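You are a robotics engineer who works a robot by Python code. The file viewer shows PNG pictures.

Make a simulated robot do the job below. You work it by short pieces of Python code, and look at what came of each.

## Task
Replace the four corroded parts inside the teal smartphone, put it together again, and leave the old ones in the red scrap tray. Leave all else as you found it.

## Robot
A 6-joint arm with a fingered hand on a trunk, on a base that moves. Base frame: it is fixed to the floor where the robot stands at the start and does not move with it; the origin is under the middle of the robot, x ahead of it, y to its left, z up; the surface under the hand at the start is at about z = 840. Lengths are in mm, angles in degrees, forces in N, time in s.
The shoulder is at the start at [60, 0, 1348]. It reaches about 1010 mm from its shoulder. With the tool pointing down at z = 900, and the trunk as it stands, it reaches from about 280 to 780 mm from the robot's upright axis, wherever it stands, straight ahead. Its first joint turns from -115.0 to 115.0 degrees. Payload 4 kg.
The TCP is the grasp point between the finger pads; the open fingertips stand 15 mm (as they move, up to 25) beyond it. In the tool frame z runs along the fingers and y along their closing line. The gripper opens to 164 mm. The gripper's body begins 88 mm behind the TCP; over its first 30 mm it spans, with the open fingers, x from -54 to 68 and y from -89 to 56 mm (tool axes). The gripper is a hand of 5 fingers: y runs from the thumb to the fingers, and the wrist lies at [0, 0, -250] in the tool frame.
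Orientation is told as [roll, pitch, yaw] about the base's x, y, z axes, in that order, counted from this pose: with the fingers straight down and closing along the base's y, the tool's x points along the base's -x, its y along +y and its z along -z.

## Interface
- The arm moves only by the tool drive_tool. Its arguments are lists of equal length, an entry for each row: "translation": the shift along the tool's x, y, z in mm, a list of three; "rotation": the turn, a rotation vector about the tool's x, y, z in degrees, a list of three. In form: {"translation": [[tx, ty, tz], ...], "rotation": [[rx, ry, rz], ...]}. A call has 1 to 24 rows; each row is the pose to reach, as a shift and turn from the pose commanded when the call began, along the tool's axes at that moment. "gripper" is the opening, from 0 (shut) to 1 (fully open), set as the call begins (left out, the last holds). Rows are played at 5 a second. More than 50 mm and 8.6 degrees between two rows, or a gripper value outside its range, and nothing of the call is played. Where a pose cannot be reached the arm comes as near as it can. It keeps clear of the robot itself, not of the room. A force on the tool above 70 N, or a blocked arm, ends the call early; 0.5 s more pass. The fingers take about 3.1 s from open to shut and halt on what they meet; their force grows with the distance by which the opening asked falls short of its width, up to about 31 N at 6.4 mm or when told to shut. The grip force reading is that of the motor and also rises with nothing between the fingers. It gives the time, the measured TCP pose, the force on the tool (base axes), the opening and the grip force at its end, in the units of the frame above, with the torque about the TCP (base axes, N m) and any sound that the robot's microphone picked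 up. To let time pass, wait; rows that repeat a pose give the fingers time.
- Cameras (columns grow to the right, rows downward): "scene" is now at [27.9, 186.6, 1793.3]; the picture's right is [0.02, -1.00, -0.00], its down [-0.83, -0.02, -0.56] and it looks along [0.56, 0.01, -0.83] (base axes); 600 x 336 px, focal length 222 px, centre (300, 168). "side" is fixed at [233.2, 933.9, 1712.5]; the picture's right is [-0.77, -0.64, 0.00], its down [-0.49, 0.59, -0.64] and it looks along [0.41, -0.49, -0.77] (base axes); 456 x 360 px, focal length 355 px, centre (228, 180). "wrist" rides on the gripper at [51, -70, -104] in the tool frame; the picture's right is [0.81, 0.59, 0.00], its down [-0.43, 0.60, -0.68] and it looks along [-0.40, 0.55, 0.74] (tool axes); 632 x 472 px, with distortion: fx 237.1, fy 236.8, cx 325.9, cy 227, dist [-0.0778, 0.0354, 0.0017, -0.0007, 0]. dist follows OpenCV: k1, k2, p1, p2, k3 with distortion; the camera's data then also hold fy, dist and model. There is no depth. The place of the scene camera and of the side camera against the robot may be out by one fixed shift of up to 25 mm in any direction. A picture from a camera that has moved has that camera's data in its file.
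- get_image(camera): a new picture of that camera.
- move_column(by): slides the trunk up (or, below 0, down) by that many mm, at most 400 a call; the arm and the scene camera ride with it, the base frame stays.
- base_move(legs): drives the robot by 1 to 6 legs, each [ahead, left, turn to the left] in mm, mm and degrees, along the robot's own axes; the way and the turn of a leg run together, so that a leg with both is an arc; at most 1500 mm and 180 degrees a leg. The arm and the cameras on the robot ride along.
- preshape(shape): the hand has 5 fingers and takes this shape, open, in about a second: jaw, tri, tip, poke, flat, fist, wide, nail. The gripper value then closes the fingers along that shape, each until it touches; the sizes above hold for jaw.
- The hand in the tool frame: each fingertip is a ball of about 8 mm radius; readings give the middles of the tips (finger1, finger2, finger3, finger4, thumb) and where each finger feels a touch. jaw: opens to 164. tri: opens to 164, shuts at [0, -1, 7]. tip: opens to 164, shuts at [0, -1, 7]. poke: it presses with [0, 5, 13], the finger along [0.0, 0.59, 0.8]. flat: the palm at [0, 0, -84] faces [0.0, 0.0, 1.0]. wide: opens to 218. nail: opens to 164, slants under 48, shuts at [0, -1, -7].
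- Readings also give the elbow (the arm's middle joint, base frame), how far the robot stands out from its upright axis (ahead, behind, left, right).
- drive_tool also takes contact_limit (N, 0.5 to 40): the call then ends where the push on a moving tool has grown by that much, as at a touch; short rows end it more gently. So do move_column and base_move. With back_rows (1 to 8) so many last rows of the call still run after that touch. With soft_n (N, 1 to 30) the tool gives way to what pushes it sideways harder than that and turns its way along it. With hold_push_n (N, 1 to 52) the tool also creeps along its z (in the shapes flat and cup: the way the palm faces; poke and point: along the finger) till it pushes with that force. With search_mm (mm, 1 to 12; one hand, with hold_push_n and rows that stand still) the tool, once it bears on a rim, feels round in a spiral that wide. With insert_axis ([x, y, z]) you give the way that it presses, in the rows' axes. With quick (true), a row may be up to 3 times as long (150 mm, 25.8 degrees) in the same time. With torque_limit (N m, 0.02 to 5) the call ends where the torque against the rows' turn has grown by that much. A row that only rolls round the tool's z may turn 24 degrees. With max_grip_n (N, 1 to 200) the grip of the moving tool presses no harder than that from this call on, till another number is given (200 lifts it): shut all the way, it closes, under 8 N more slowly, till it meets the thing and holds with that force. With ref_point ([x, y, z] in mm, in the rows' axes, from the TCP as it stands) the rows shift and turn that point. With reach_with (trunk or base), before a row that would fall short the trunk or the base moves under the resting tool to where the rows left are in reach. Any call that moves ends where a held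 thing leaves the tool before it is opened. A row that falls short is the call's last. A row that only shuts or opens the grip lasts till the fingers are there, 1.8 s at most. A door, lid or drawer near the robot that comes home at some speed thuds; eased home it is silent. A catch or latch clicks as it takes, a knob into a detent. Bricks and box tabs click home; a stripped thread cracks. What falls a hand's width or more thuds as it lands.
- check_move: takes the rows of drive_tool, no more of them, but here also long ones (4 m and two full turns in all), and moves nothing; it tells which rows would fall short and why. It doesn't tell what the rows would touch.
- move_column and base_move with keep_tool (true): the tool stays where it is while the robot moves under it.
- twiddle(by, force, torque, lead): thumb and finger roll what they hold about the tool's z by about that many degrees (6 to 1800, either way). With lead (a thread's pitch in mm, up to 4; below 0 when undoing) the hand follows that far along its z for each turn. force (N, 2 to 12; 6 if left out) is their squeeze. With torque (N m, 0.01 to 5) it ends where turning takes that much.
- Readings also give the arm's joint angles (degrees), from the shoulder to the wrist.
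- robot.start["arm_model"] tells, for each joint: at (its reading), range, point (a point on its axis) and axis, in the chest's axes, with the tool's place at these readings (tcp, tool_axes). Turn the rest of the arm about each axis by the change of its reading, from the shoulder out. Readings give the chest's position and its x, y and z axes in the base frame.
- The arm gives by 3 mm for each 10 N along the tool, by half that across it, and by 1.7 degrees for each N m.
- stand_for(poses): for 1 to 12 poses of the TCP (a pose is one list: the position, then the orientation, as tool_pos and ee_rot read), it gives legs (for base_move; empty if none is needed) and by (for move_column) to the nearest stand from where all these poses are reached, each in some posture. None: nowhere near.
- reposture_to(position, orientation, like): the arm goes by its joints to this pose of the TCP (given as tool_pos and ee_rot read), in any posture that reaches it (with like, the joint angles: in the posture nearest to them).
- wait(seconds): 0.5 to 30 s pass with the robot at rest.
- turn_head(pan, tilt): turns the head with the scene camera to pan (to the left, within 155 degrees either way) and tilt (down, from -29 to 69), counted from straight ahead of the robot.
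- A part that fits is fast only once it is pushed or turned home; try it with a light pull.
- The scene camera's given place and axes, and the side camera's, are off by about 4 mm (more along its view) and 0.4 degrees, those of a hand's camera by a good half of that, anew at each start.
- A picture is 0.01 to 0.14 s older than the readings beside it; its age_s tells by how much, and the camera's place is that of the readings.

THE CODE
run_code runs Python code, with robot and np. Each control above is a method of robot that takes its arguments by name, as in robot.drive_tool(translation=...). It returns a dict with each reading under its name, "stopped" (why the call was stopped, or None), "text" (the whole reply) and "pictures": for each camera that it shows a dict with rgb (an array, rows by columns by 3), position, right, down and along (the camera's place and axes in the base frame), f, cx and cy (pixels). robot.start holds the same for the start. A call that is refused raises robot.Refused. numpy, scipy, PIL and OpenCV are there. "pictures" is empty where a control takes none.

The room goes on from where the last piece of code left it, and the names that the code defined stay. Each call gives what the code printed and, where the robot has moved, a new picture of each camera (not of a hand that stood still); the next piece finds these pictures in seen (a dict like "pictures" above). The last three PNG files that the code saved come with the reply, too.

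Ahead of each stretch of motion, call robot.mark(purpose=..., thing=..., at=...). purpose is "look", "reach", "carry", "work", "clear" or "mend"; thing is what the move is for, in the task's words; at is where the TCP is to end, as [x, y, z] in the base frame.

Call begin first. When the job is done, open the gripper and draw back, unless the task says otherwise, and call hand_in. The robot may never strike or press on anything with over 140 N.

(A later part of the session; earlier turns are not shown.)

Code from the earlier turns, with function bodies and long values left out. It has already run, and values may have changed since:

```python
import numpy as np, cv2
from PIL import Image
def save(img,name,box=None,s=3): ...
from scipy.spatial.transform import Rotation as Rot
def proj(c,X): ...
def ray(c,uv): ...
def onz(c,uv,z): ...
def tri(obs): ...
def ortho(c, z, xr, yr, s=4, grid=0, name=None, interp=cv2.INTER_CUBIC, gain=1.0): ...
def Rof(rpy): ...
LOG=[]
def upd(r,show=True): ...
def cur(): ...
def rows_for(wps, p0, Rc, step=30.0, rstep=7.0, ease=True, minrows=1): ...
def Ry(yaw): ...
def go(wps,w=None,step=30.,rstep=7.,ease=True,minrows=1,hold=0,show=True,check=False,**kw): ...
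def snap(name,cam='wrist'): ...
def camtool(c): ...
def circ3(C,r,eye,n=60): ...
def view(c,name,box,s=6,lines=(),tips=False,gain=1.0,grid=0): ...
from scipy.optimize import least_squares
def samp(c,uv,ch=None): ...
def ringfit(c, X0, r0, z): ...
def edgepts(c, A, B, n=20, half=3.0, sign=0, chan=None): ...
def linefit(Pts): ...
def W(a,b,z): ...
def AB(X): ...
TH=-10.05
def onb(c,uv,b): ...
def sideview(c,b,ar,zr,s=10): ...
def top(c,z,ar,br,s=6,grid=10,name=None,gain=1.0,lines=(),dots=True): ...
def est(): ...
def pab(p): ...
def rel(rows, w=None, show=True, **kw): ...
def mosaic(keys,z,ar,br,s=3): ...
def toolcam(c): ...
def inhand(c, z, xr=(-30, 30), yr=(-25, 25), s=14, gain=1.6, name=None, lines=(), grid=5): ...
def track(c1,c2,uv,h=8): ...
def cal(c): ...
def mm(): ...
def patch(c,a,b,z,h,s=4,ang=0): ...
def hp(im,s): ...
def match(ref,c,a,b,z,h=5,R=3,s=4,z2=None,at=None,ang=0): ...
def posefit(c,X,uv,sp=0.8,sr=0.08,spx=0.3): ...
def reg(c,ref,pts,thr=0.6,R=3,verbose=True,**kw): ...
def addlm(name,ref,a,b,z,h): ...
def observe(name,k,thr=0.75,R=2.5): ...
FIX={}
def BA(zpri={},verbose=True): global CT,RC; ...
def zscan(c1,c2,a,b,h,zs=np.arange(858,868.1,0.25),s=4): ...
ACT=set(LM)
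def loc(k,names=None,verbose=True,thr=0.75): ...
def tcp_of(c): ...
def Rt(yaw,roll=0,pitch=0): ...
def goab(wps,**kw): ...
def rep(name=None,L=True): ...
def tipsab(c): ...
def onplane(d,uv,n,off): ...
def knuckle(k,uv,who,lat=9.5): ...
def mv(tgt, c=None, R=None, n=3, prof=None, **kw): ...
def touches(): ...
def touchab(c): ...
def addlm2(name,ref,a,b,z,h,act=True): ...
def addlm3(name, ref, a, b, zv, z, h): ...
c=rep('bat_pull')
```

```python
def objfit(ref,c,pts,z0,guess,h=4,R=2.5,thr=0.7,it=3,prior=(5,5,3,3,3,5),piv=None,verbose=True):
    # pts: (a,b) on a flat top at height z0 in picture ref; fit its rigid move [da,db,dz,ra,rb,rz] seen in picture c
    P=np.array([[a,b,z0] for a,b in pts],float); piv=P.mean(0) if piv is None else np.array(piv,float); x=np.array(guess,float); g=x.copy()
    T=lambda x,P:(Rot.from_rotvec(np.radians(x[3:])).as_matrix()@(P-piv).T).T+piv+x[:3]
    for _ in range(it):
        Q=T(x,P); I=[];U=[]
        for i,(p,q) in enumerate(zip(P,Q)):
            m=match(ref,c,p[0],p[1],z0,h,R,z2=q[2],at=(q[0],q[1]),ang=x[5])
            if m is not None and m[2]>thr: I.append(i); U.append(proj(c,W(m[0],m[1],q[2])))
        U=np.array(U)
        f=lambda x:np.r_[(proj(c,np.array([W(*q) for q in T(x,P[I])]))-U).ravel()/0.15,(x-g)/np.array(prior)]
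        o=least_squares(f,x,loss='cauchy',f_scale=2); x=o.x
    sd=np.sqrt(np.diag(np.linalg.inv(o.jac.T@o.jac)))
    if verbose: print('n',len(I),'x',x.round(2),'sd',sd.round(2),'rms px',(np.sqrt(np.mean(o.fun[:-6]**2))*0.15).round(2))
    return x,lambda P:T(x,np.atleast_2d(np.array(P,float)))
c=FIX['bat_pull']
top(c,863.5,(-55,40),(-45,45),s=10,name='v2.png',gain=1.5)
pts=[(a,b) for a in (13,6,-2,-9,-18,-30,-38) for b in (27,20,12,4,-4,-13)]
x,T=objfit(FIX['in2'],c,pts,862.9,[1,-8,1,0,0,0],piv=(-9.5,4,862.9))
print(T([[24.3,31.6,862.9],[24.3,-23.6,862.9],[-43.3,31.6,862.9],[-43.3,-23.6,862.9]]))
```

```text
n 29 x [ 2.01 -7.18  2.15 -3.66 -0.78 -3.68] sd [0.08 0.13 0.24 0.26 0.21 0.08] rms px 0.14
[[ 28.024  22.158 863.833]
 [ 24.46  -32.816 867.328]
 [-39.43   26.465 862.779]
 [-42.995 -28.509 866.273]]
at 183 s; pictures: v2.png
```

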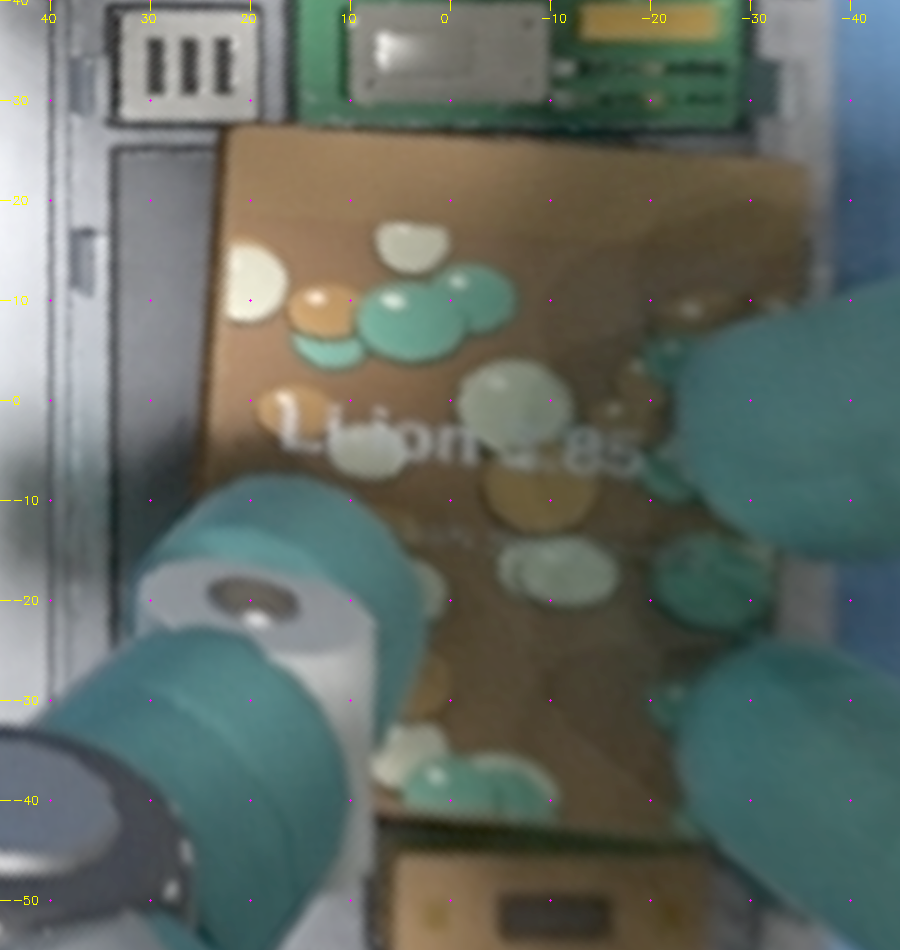

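```python
for r in LOG:
    if r.get('grasp_force',0)>1.5 or 'pop' in r['text']:
        t=[l for l in r['text'].split('\n') if l.startswith('touch') or l.startswith('heard')]
        print(r['time'],r.get('shape'),'z',r['tool_pos'][2],'Fz',r['force'][2],'w',r['width'],'g',r['grasp_force'],'tips',[r['fingertips'][i] for i in (1,2,4)],t,(r['stopped'] or '')[:50])
```

```text
13.0 nail z 870.9 Fz -0.6 w 77.2 g 20.4 tips [[24.8, 39.8, 6.3], [-24.9, 40.9, 6.0], [0.3, -44.5, 7.3]] ['touch: [-, [24.8, 34.7, 5.6], [-24.9, 34.9, 6.3], -, [0.0, -41.1, 7.6]]'] 
14.3 nail z 880.1 Fz 6.7 w 66.7 g 20.1 tips [[21.8, 35.0, 6.4], [-22.2, 34.9, 6.4], [0.5, -19.6, -5.8]] ['touch: [-, [23.9, 30.6, 13.3], [-24.3, 31.1, 12.5], -, -]'] stopped in row 4: the force on the tool changed by
24.1 nail z 866.3 Fz 3.0 w 17.7 g 5.8 tips [[10.1, 15.2, -7.2], [-9.9, 14.8, -6.3], [0.5, -17.4, -7.1]] ['touch: [[106.0, -33.7, 2.3], [9.8, 8.1, -0.3], [-10.1, 7.5, 0.1], -, [0.0, -12.4, -0.6]]'] 
25.4 nail z 868.5 Fz -3.3 w 16.2 g 13.6 tips [[9.8, 15.2, -7.1], [-9.4, 14.2, -7.2], [0.5, -17.4, -7.1]] ['touch: [[104.5, -34.1, 3.1], [10.8, 9.1, 0.8], [-10.2, 8.1, 0.2], -, [-0.7, -12.2, 0.5]]'] 
26.7 nail z 872.0 Fz 3.2 w 12.7 g 13.3 tips [[4.2, 6.1, -13.0], [-7.9, 15.0, -5.6], [0.1, -13.0, -7.9]] ['touch: [[98.3, -31.8, 5.5], -, [-8.2, 9.6, 0.9], -, [-5.3, -7.9, -1.1]]', 'heard: pop'] 
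28.3 nail z 902.8 Fz -0.1 w 12.3 g 4.9 tips [[6.3, 8.9, -8.8], [-9.4, 12.7, -7.8], [0.3, -15.4, -7.4]] ['touch: [-, -, [-10.0, 6.2, -0.1], -, [-4.4, -9.5, 0.5]]'] 
30.2 nail z 859.2 Fz -0.4 w 12.4 g 4.6 tips [[7.0, 10.0, -10.4], [-9.4, 12.7, -7.8], [0.3, -15.4, -7.4]] ['touch: [-, -, [-9.5, 6.0, 0.6], -, [-5.2, -9.4, 1.1]]'] 
32.0 nail z 849.8 Fz 7.0 w 12.4 g 5.9 tips [[7.0, 10.0, -10.4], [-7.5, 13.2, -7.1], [0.3, -15.4, -7.4]] ['touch: [[95.5, -31.2, 8.7], -, [-8.5, 6.9, -0.5], [-94.3, -30.6, 9.3], [-5.4, -9.7, 0.3]]'] 
32.5 nail z 849.7 Fz 9.1 w 12.5 g 6.2 tips [[7.0, 10.0, -10.4], [-7.5, 13.2, -7.1], [0.3, -15.4, -7.4]] ['touch: [[94.7, -30.8, 9.2], -, [-9.1, 6.8, -0.3], [-93.0, -31.1, 9.3], [-5.0, -9.8, -0.4]]'] 
42.8 nail z 869.1 Fz 1.1 w 78.7 g 25.0 tips [[26.4, 39.2, 5.2], [-25.7, 38.9, 6.2], [0.8, -45.7, 6.4]] ['touch: [-, [26.2, 34.3, 5.6], [-25.3, 33.7, 6.7], -, [-0.2, -42.8, 6.4]]'] 
43.9 nail z 870.7 Fz -7.4 w 78.5 g 25.1 tips [[27.5, 39.0, 6.1], [-27.1, 38.4, 5.6], [0.0, -47.5, 5.6]] ['touch: [-, [26.4, 32.8, 6.6], [-26.3, 33.1, 6.1], -, [0.2, -43.1, 6.3]]'] 
45.5 nail z 881.7 Fz 0.3 w 79.2 g 24.9 tips [[27.0, 38.3, 6.1], [-27.1, 38.4, 5.6], [-0.2, -47.9, 6.1]] ['touch: [-, [26.8, 33.0, 5.4], [-27.0, 32.6, 6.2], -, [0.5, -42.9, 5.9]]', 'heard: pop'] 
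48.6 nail z 868.7 Fz -0.7 w 79.5 g 14.6 tips [[27.8, 36.1, 5.7], [-28.9, 36.7, 6.8], [0.8, -49.0, 6.0]] ['touch: [-, [28.5, 31.6, 7.4], [-28.0, 30.7, 7.6], -, [0.9, -44.3, 6.8]]'] 
50.4 nail z 861.9 Fz 0.4 w 79.6 g 15.0 tips [[28.7, 37.6, 6.0], [-28.9, 36.7, 6.8], [0.8, -49.0, 6.0]] ['touch: [-, [29.2, 32.1, 7.3], [-28.2, 30.6, 6.5], -, [0.3, -44.6, 7.0]]'] stopped in row 6: the force on the tool changed by
67.2 tip z 870.4 Fz -0.2 w 72.2 g 9.3 tips [[15.3, 23.2, 5.6], [-15.3, 23.4, 6.4], [-0.1, -60.2, 5.7]] ['touch: [-, [18.1, 18.3, 11.9], [-17.1, 18.5, 13.2], -, [0.0, -54.0, 5.6]]'] 
69.2 tip z 876.1 Fz 8.2 w 58.7 g 20.2 tips [[11.3, 17.1, 4.3], [-9.9, 15.4, 4.0], [0.9, -49.8, 5.2]] ['touch: [-, [12.7, 14.8, 10.7], [-13.5, 14.0, 11.5], -, [-2.4, -52.3, 11.6]]'] stopped in row 5: the force on the tool changed by
70.8 tip z 878.2 Fz 0.1 w 26.5 g 20.1 tips [[4.4, 2.6, 2.4], [0.4, -8.6, -3.9], [-0.1, -22.6, 0.0]] ['heard: pop'] stopped in row 4: the held thing left the tool; th
109.9 tip z 878.8 Fz 2.6 w 63.1 g 4.8 tips [[21.9, 31.4, 6.4], [-21.7, 30.8, 6.2], [0.5, -39.3, 6.3]] ['touch: [-, [24.0, 29.4, 14.4], [-24.1, 29.2, 13.8], -, [0.0, -42.3, 16.0]]'] 
111.4 tip z 891.8 Fz 0.2 w 63.0 g 5.3 tips [[21.9, 31.4, 6.4], [-21.7, 30.8, 6.2], [0.5, -39.3, 6.3]] ['touch: [-, [24.7, 29.0, 14.6], [-24.3, 29.5, 13.8], -, [-0.1, -41.5, 14.3]]'] 
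115.8 tip z 869.4 Fz -0.7 w 63.0 g 5.4 tips [[21.9, 31.4, 6.4], [-21.7, 30.8, 6.2], [0.5, -39.3, 6.3]] ['touch: [-, [24.8, 29.5, 14.7], [-24.3, 29.3, 14.5], -, [-0.2, -40.9, 15.0]]'] 
117.7 tip z 863.9 Fz 1.7 w 63.1 g 4.7 tips [[21.9, 31.4, 6.4], [-21.7, 30.8, 6.2], [0.5, -39.3, 6.3]] ['touch: [-, [24.1, 29.3, 14.1], [-23.8, 28.3, 14.2], -, [-0.1, -41.5, 14.4]]'] stopped in row 7: the force on the tool changed by
126.6 tip z 879.6 Fz 3.8 w 42.4 g 7.4 tips [[16.5, 24.3, 6.7], [-15.6, 23.5, 6.8], [0.1, -28.4, 7.1]] ['touch: [-, [19.0, 20.8, 15.3], [-18.7, 21.3, 14.0], -, [2.3, -30.1, 13.6]]'] 
129.0 tip z 883.0 Fz 0.3 w 35.4 g 8.9 tips [[13.0, 17.4, 4.7], [-13.3, 17.4, 4.8], [-0.5, -21.1, 3.7]] ['heard: pop'] stopped in row 9: the held thing left the tool; th
134.1 tip z 878.0 Fz 3.3 w 44.1 g 4.7 tips [[17.1, 23.0, 6.0], [-16.0, 24.3, 7.2], [0.4, -29.9, 5.5]] ['touch: [-, [18.9, 19.9, 13.9], [-20.0, 19.7, 14.7], -, [-2.6, -31.4, 14.5]]'] 
135.3 tip z 905.3 Fz 0.5 w 44.2 g 5.2 tips [[15.5, 22.8, 5.5], [-16.7, 23.6, 5.7], [0.4, -29.9, 5.5]] ['touch: [-, [18.1, 19.4, 14.4], [-18.4, 20.0, 14.0], -, [3.1, -30.9, 15.6]]'] 
138.8 tip z 872.6 Fz 0.4 w 44.2 g 4.5 tips [[15.5, 22.8, 5.5], [-16.7, 23.6, 5.7], [0.4, -29.9, 5.5]] ['touch: [-, [17.7, 20.1, 14.7], [-17.7, 19.0, 14.3], -, [2.8, -31.1, 13.2]]'] 
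140.8 tip z 864.4 Fz -0.5 w 44.1 g 4.7 tips [[15.5, 22.8, 5.5], [-14.8, 22.5, 6.0], [-0.9, -28.6, 6.0]] ['touch: [-, [18.3, 19.5, 12.7], [-18.2, 20.1, 14.7], -, [-3.1, -30.9, 14.2]]'] stopped in row 8: the force on the tool changed by
151.6 nail z 862.8 Fz 1.2 w 27.6 g 4.9 tips [[11.2, 16.8, -8.4], [-12.1, 17.2, -7.9], [0.4, -22.5, -8.2]] ['touch: [-, [12.9, 11.0, -1.1], [-12.9, 12.0, -0.8], -, [-0.1, -17.8, -1.0]]'] 
153.8 nail z 868.1 Fz 0.3 w 20.8 g 8.7 tips [[9.5, 13.1, -9.0], [-10.3, 14.3, -9.6], [0.4, -18.1, -8.8]] ['heard: pop'] stopped in row 9: the held thing left the tool; th
159.3 nail z 862.5 Fz 4.3 w 27.6 g 4.7 tips [[11.2, 18.4, -7.9], [-12.5, 18.0, -7.6], [0.5, -21.5, -8.2]] ['touch: [-, [12.1, 13.7, -2.0], [-11.5, 12.7, -0.9], -, [-0.2, -16.6, -1.4]]'] 
160.5 nail z 890.6 Fz -0.2 w 26.8 g 4.8 tips [[11.2, 18.4, -7.9], [-12.5, 18.0, -7.6], [0.5, -21.5, -8.2]] ['touch: [-, [12.1, 13.2, -1.5], [-11.8, 13.3, -0.4], -, [0.7, -16.7, -1.2]]'] 
163.9 nail z 860.0 Fz 0.6 w 26.8 g 4.5 tips [[11.2, 18.4, -7.9], [-12.5, 18.0, -7.6], [0.5, -21.5, -8.2]] ['touch: [-, [11.9, 13.0, -1.3], [-11.8, 12.5, -1.3], -, [1.3, -17.2, -1.2]]'] 
165.6 nail z 850.4 Fz 2.5 w 26.8 g 5.0 tips [[11.2, 18.4, -7.9], [-12.5, 18.0, -7.6], [0.5, -21.5, -8.2]] ['touch: [[93.6, -29.7, 8.9], [12.6, 12.6, -0.6], [-11.8, 13.0, -1.3], [-97.7, -32.0, 7.4], [1.7, -17.1, -1.1]]'] 
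166.6 nail z 849.2 Fz 6.6 w 26.8 g 5.2 tips [[11.2, 18.4, -7.9], [-12.5, 18.0, -7.6], [0.5, -21.5, -8.2]] ['touch: [[94.4, -30.9, 8.1], [12.8, 13.0, -0.5], [-12.1, 13.3, -1.3], [-98.8, -31.4, 7.1], [0.7, -16.4, -0.9]]'] 
180.8 tip z 877.5 Fz 5.7 w 46.7 g 12.5 tips [[14.9, 25.3, 5.8], [-15.1, 25.6, 6.1], [0.4, -31.4, 6.9]] ['touch: [-, [17.7, 21.9, 14.9], [-18.9, 21.9, 15.1], -, [1.8, -34.0, 15.5]]'] 
182.6 tip z 887.3 Fz -0.1 w 37.3 g 11.7 tips [[12.4, 16.8, 3.4], [-13.6, 16.9, 5.0], [-0.4, -21.5, 3.6]] ['heard: pop'] stopped in row 6: the held thing left the tool; th
at 183 s; pictures: none, as the robot has not moved
```

```python
Mz=Rot.from_euler('z',TH,degrees=True).as_matrix()
Rb=Mz@Rot.from_rotvec(np.radians(x[3:])).as_matrix()@Mz.T@Rt(-180)
tg=T([-10.5,-1.7,877.2])[0]; ab=T([-10.5,-1.7,883])[0]; print(tg,ab)
robot.mark(purpose='mend',thing='grip the loose corroded battery again',at=W(*tg).tolist())
mv(ab,FIX['bat_pull'],R=Rb,prof=[(0.2,0),(0.55,0),(0.85,0.3),(1,0.7),(1,1)],w=51.5,max_grip_n=200)
c=rep('bat2_above'); print(tipsab(c))
xb=x.copy(); Tb=T
Ti=lambda P:(Rot.from_rotvec(np.radians(xb[3:])).as_matrix().T@(np.atleast_2d(P)-xb[:3]-np.array([-9.5,4,862.9])).T).T+np.array([-9.5,4,862.9])
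print('in battery frame',Ti(tcp_of(c)[0]),Ti(tipsab(c)[[1,2,4]]))
view(c,'v1.png',(200,80,460,300),s=5,gain=1.4)
```

```text
[ -9.016  -7.871 879.668] [ -9.082  -7.499 885.456]
cmd d [ 2.7  -4.98 -1.03]
t 183.8 pos [621.3, 78.3, 884.4] rot [3.7, 0.9, 166.0] F [-0.2, 0.7, 0.3] M [-0.02, 0.0, 0.02] w 51.3 g 0.2 stop None
   > joints allow a turn about the tool's z of: [60.0, -280.0]
at [-12.17  -8.02 884.4 ] yaw -183.95 tips [[112.9, -36.1, -9.7], [20.2, 26.2, 7.1], [-20.5, 28.0, 6.8], [-112.9, -37.0, -10.7], [-0.1, -33.6, 5.8]]
loc bat2_above 3 tcp [-10.45  -7.79 884.95] [   3.7     0.9  -183.95] res {'cam2': 0.1, 'con': 0.3, 'per': 0.2}
[[ 104.58   21.01  894.08]
 [   7.96  -35.73  879.88]
 [ -32.77  -34.7   879.65]
 [-120.61   37.51  891.46]
 [  -8.14   25.28  876.99]]
in battery frame [[-11.854  -2.046 882.492]] [[  8.217 -28.362 875.428]
 [-32.494 -29.952 875.733]
 [-11.78   31.541 876.645]]
at 184 s; pictures: scene, wrist, side, v1.png
```

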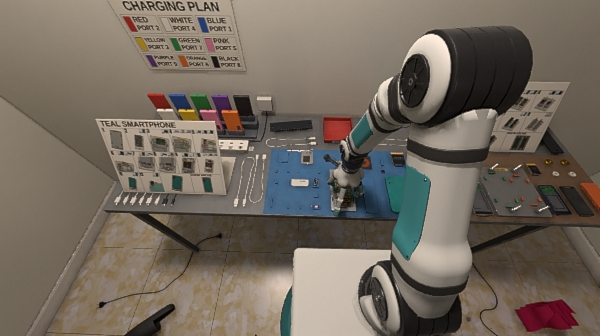

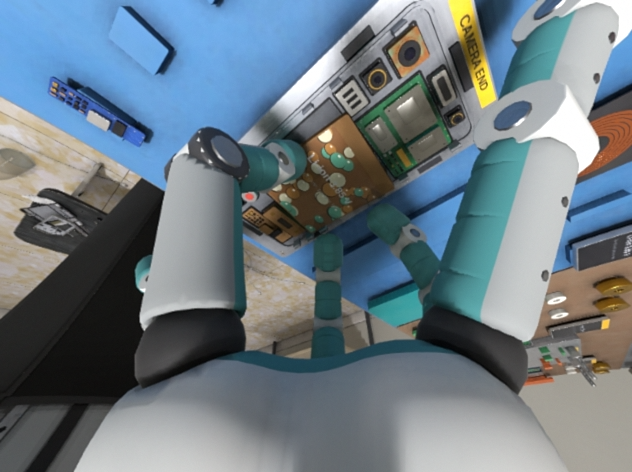

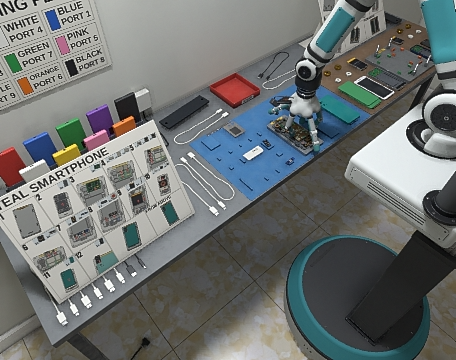

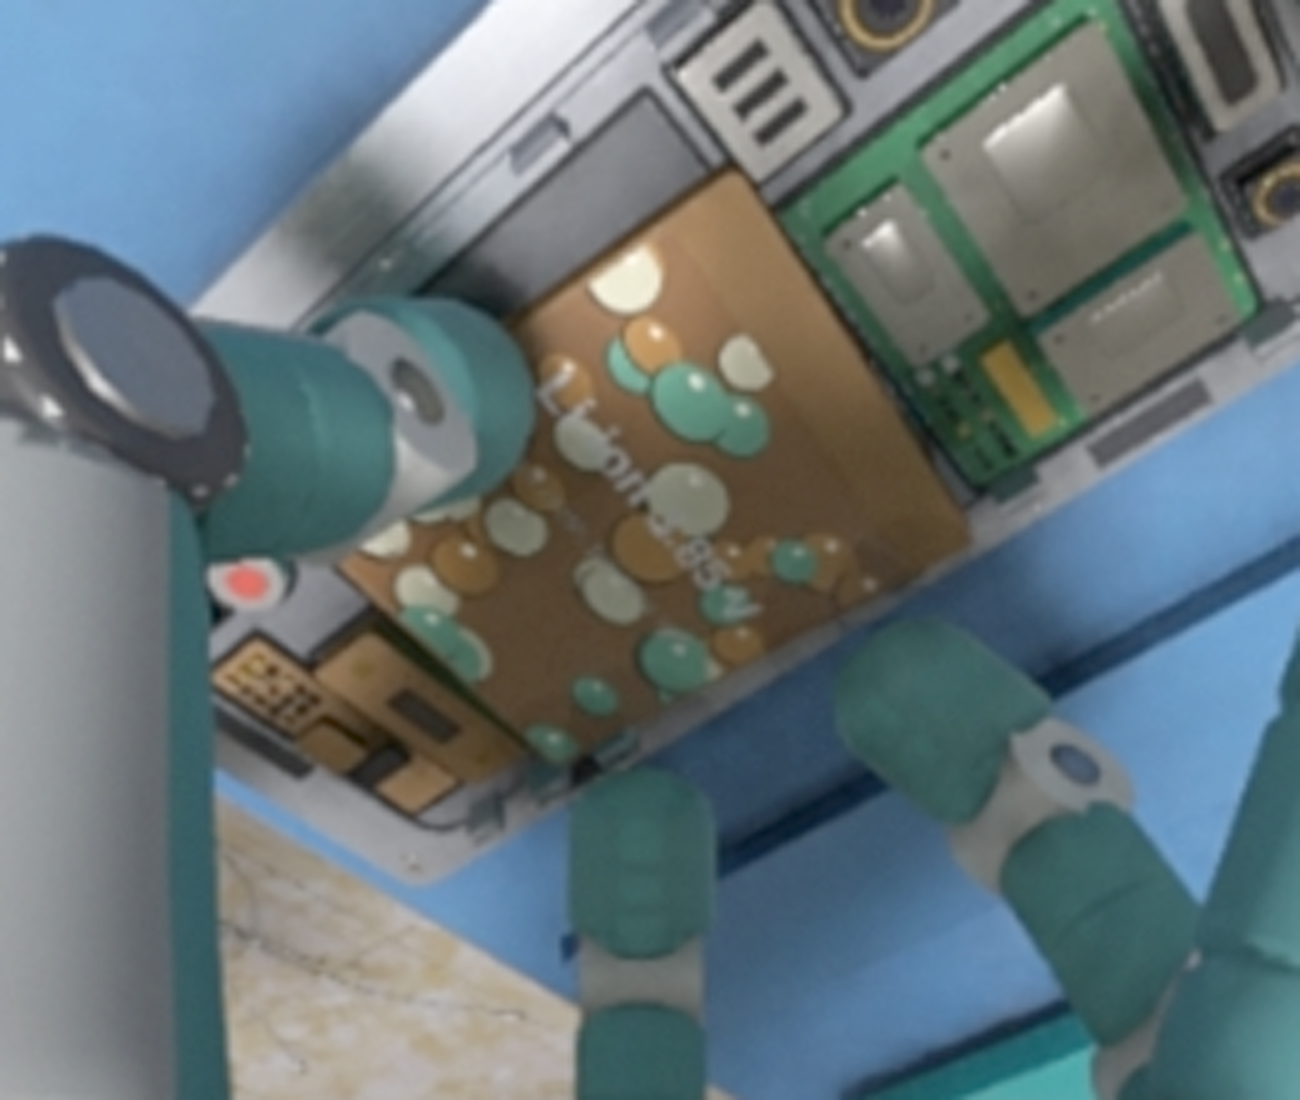

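```python
Rf=Rot.from_rotvec(np.radians(xb[3:])).as_matrix()
rel([tuple(Rf@np.array(q)) for q in [(0.7,0.3,-1.5),(1.2,0.6,-3.2),(1.2,0.6,-4.4),(1.2,0.6,-5.1),(1.2,0.6,-5.8),(1.2,0.6,-6.5),(1.2,0.6,-7.2),(1.2,0.6,-7.9)]],contact_limit=2.2)
c=rep('bat2_touch'); touchab(c); print('in battery frame',Ti(tcp_of(c)[0]),Ti(tipsab(c)[[1,2,4]]))
rel([(0,0,-0.3),(0,0,-0.6),(0,0,-0.8),(0,0,-0.8),(0,0,-0.8),(0,0,-0.8)],w=36,max_grip_n=6)
c=rep('bat2_grip'); touchab(c); print('in battery frame',Ti(tcp_of(c)[0]),Ti(tipsab(c)[[1,2,4]]))
x2,T2=objfit(FIX['in2'],c,pts,862.9,xb,piv=(-9.5,4,862.9))
view(c,'v1.png',(200,80,460,300),s=5,gain=1.4)
```

```text
t 186.4 pos [624.4, 78.3, 879.6] rot [3.7, 0.7, 166.2] F [-0.5, 0.2, 1.4] M [0.09, -0.01, 0.04] w 49.9 g 0.1 stop stopped in row 8: the force on the tool changed by as much as was asked; the commanded pose now lies on the row's line, as far along as the tool got
   > touch: [-, -, -, -, [0.2, -31.9, 14.2]]
   > joints allow a turn about the tool's z of: [60.0, -280.0]
   > stopped in row 8: the force on the tool changed by as much as was asked; the commanded pose now lies on the row's line, as far along as the tool got
at [ -9.12  -7.48 879.6 ] yaw -183.75 tips [[112.9, -36.1, -9.7], [20.2, 26.2, 7.1], [-20.5, 28.0, 6.8], [-112.9, -37.0, -10.7], [0.4, -32.7, 6.9]]
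loc bat2_touch 8 tcp [ -7.87  -6.98 879.68] [   3.7     0.7  -183.74] res {'cam2': 0.2, 'con': 0.0, 'ear': 0.1, 'fcam': 0.0, 'lab1': 0.0, 'lab2': 0.1, 'per': 0.1, 'shA': 0.2}
  touch th [ -5.46  23.85 863.45] off [-0.2  0.8  7.3]
in battery frame [[ -9.413  -0.739 877.256]] [[ 10.732 -26.975 870.116]
 [-29.978 -28.714 870.552]
 [ -8.994  31.957 870.314]]
t 188.1 pos [625.3, 78.7, 878.5] rot [3.6, 0.8, 166.1] F [0.6, 0.5, 2.5] M [0.08, 0.02, -0.01] w 46.5 g 6.5 stop None
   > mean force: [0.81, 0.23, 2.69]
   > touch: [-, [20.3, 24.5, 15.2], [-18.3, 24.0, 14.8], -, [1.6, -33.0, 15.4]]
   > joints allow a turn about the tool's z of: [60.0, -280.0]
at [ -8.3   -6.93 878.5 ] yaw -183.85 tips [[96.5, -31.3, 1.8], [16.8, 26.7, 7.2], [-15.8, 26.9, 6.7], [-92.6, -28.9, 3.2], [0.1, -31.4, 6.0]]
loc bat2_grip 5 tcp [ -9.13  -6.68 878.97] [   3.6     0.8  -183.84] res {'cam2': 0.1, 'con': 0.3, 'ear': 0.2, 'per': 0.2, 'shA': 0.1}
  touch f2 [  9.61 -33.4  865.62] off [ 3.5 -2.2  8. ]
  touch f3 [-28.87 -30.3  865.45] off [-2.5 -2.9  8.1]
  touch th [ -5.15  25.09 861.55] off [ 1.5 -1.6  9.4]
in battery frame [[-10.701  -0.477 876.581]] [[  5.999 -27.228 869.342]
 [-26.598 -27.331 869.895]
 [-10.517  30.918 870.593]]
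n 34 x [ 0.7  -7.28  1.58 -3.63 -0.75 -3.77] sd [0.08 0.11 0.19 0.19 0.17 0.07] rms px 0.28
at 188 s; pictures: scene, wrist, side, v1.png
```

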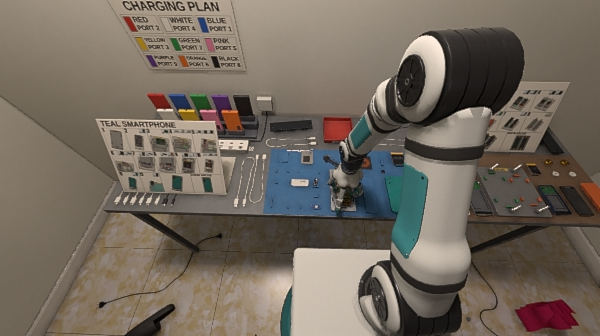

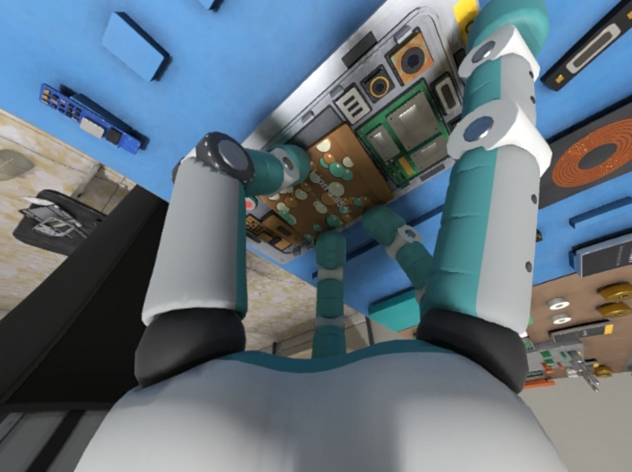

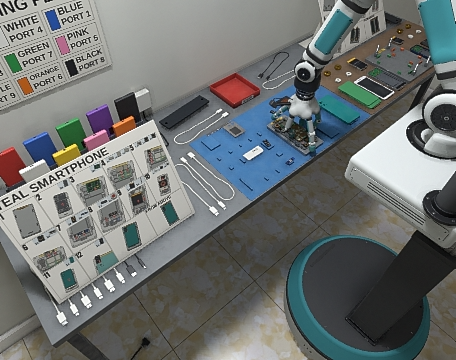

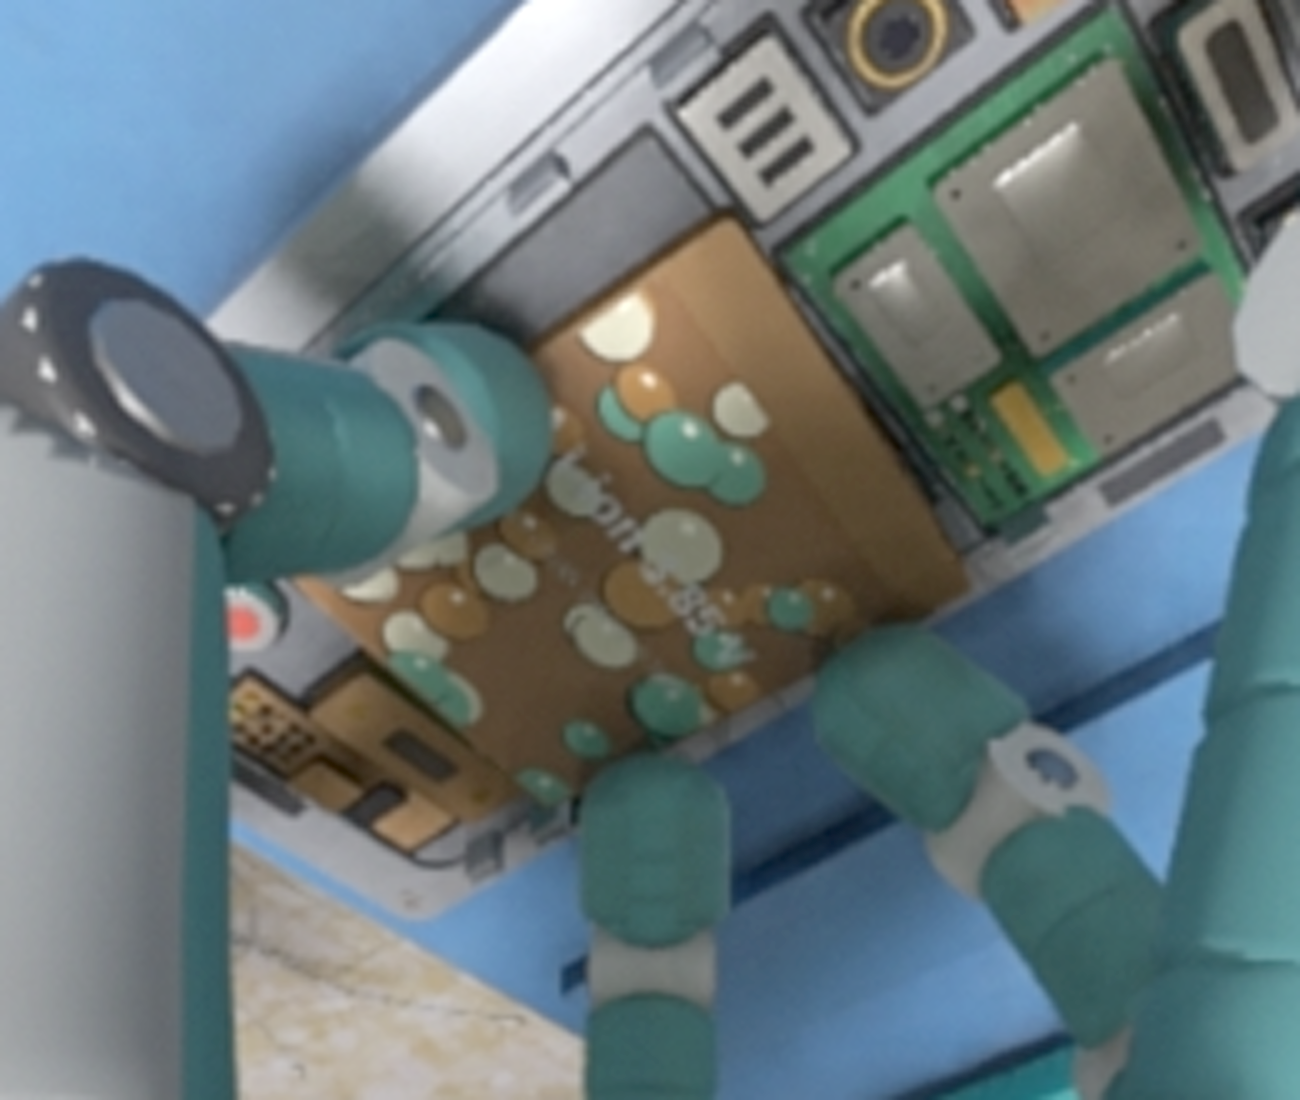

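```python
robot.mark(purpose='carry',thing='corroded battery to the red scrap tray',at=W(322,-40,865).tolist())
rel([(0,0,3),(0,0,9),(0.5,0,17),(2,0,25),(5,0,32)])
c=rep('bat2_up'); touchab(c)
view(c,'v1.png',(0,0,632,472),s=2,gain=1.2)
ims=[]
for k in ['top_overpad','top_parked','coil_parked']:
    cc=FIX.get(k) or cal(k)
    im=top(cc,865,(220,430),(-110,100),s=2.5,gain=1.2,grid=20); cv2.putText(im,k,(40,500),0,0.6,(255,0,0),2); ims.append(im)
im2=[top(seen[k],865,(220,430),(-110,100),s=2.5,gain=1.2,grid=20) for k in ['scene','side']]
Image.fromarray(np.vstack([np.hstack(ims),np.hstack(im2+[im2[0]*0])])).save('v2.png')
```

```text
t 189.9 pos [630.8, 77.7, 910.3] rot [3.7, 0.7, 166.0] F [0.2, 0.5, -1.1] M [0.0, 0.03, 0.05] w 46.2 g 6.2 stop None
   > touch: [-, [20.2, 23.4, 14.7], [-18.9, 23.6, 14.3], -, [2.0, -32.8, 15.1]]
   > joints allow a turn about the tool's z of: [60.0, -280.0]
at [ -2.71  -6.95 910.3 ] yaw -183.95 tips [[95.3, -31.3, 2.3], [16.9, 25.6, 7.4], [-15.2, 25.7, 7.3], [-89.2, -28.5, 5.4], [0.5, -30.6, 7.2]]
loc bat2_up 8 tcp [ -2.99  -6.59 910.3 ] [   3.69    0.7  -183.93] res {'cam2': 0.4, 'con': 0.2, 'ear': 0.2, 'fcam': 0.1, 'lab1': 0.1, 'lab2': 0.4, 'per': 0.3, 'shA': 0.3}
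  touch f2 [ 15.66 -32.23 897.38] off [ 3.3 -2.2  7.3]
  touch f3 [-23.37 -29.72 897.32] off [-3.7 -2.1  7. ]
  touch th [  1.39  24.94 893.14] off [ 1.5 -2.2  7.9]
at 190 s; pictures: scene, wrist, side, v1.png, v2.png
```

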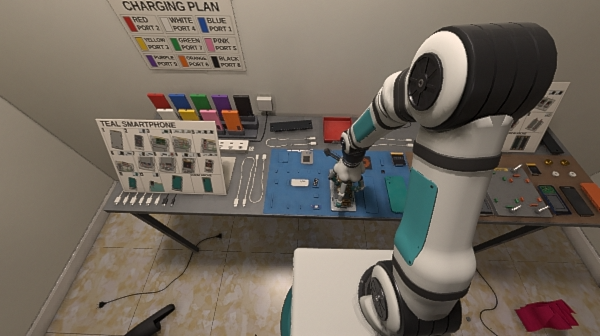

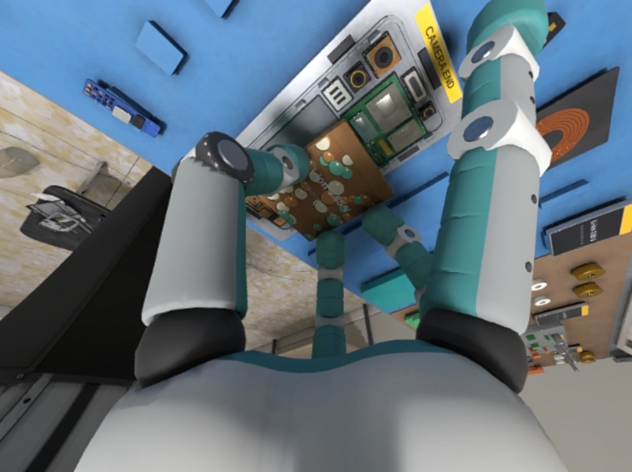

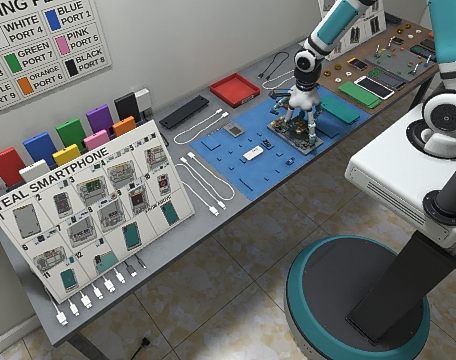

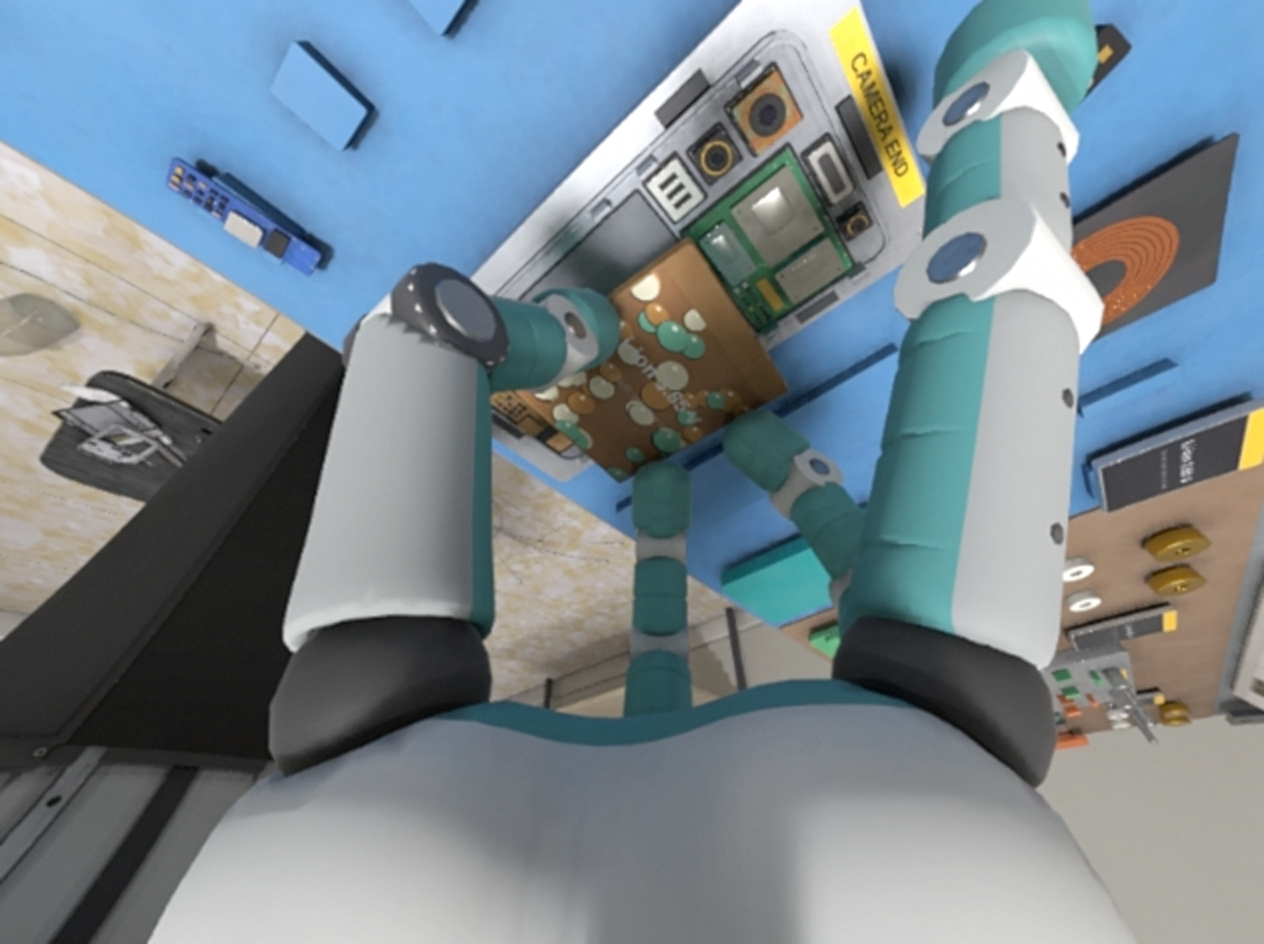

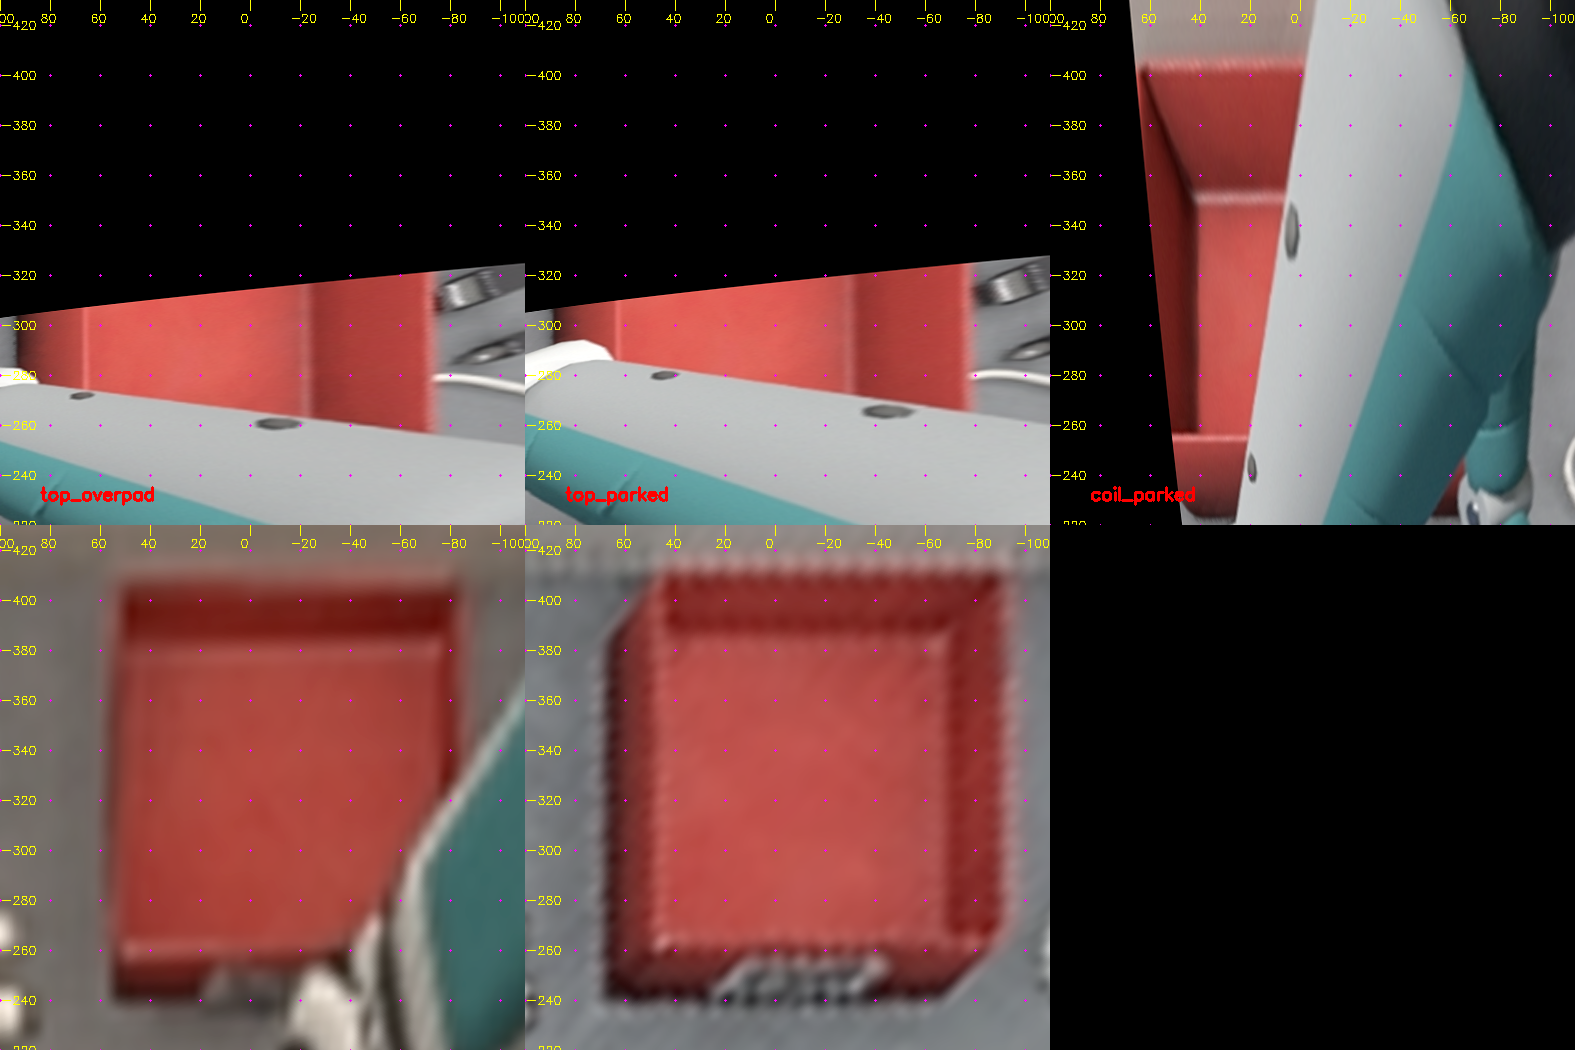

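```python
ims=[top(cc,842,(170,460),(-200,200),s=2,gain=1.2,grid=20) for cc in [seen['scene'],seen['side'],cal('top_parked'),cal('coil_parked')]]
Image.fromarray(np.vstack([np.hstack(ims[:2]),np.hstack(ims[2:])])).save('v2.png')
for a in (330,345,355):
    print(a,goab([(150,0,915,-140),(a-20,0,912,-92),(a,0,895,-90),(a,0,863,-90)],step=40,rstep=8,check=True))
```

```text
330 every row is in reach
fingertips at the last pose, as now bent (base frame): [[945.0, 128.0, 861.0], [987.0, 41.0, 857.0], [982.0, 8.0, 857.0], [915.0, -54.0, 858.0], [928.0, 34.0, 856.0]]
345 every row is in reach
fingertips at the last pose, as now bent (base frame): [[959.0, 126.0, 862.0], [1002.0, 38.0, 857.0], [997.0, 6.0, 857.0], [930.0, -57.0, 858.0], [943.0, 31.0, 856.0]]
355 every row is in reach
fingertips at the last pose, as now bent (base frame): [[969.0, 124.0, 862.0], [1012.0, 37.0, 857.0], [1006.0, 4.0, 857.0], [940.0, -59.0, 858.0], [953.0, 29.0, 856.0]]
at 190 s; pictures: scene, wrist, side, v2.png
```

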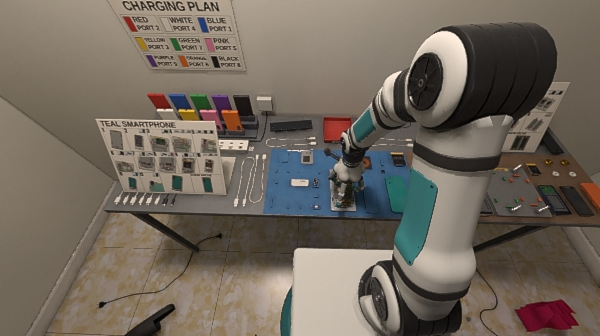

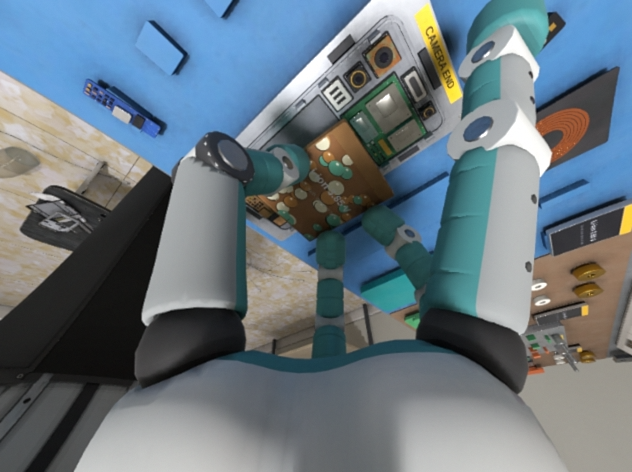

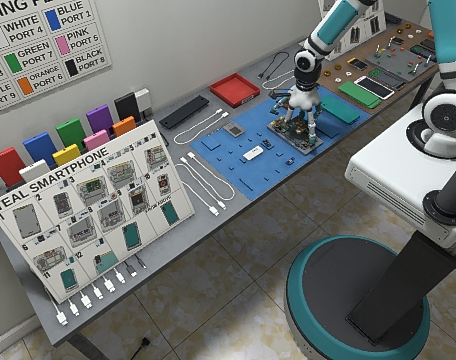

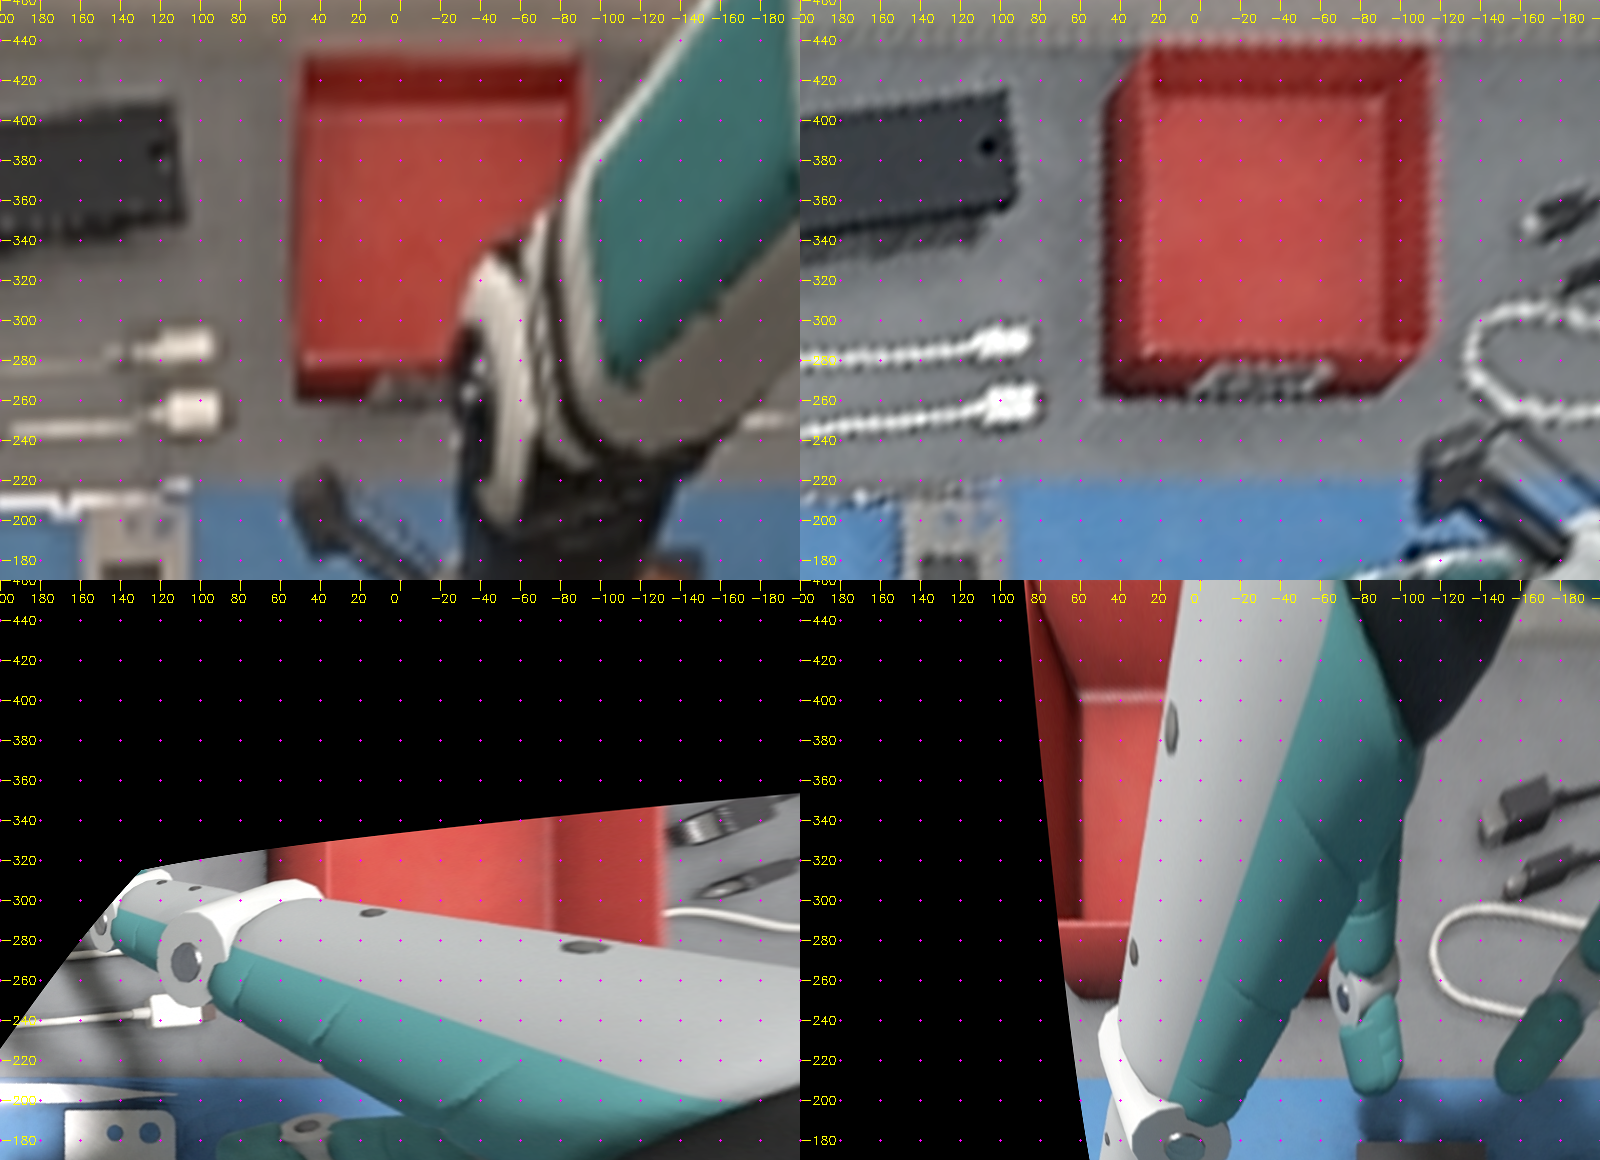

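```python
robot.mark(purpose='carry',thing='corroded battery to the red scrap tray',at=W(347,-3,863).tolist())
goab([(150,-4,914,-142),(325,-3,912,-92),(347,-3,893,-90)],step=28,rstep=7)
c=rep('bat_overtray',L=False); touchab(c)
view(c,'v1.png',(0,0,632,472),s=2,gain=1.2)
a=top(c,868,(230,430),(-110,110),s=3.5,gain=1.2,grid=20); b=top(c,843,(230,430),(-110,110),s=3.5,gain=1.2,grid=20)
Image.fromarray(np.hstack([a,b])).save('v2.png')
```

```text
t 194.0 pos [976.6, 21.8, 894.6] rot [0.4, 0.1, -99.9] F [-0.2, -0.3, 0.2] M [-0.01, -0.04, 0.0] w 45.9 g 6.1 stop None
   > touch: [-, [18.8, 22.6, 15.4], [-19.4, 22.8, 15.8], -, [1.6, -32.9, 15.8]]
   > joints allow a turn about the tool's z of: [170.0, -170.0]
at [347.54  -1.65 894.6 ] yaw -89.85 tips [[95.3, -31.3, 2.3], [16.9, 25.6, 7.4], [-15.2, 25.7, 7.3], [-89.2, -28.5, 5.4], [0.4, -30.6, 5.4]]
  touch f2 [370.2   17.24 879.39] off [ 1.9 -3.   8. ]
  touch f3 [370.5  -20.96 878.93] off [-4.2 -2.9  8.5]
  touch th [314.75  -0.11 878.57] off [ 1.2 -2.3 10.4]
at 194 s; pictures: scene, wrist, side, v1.png, v2.png
```

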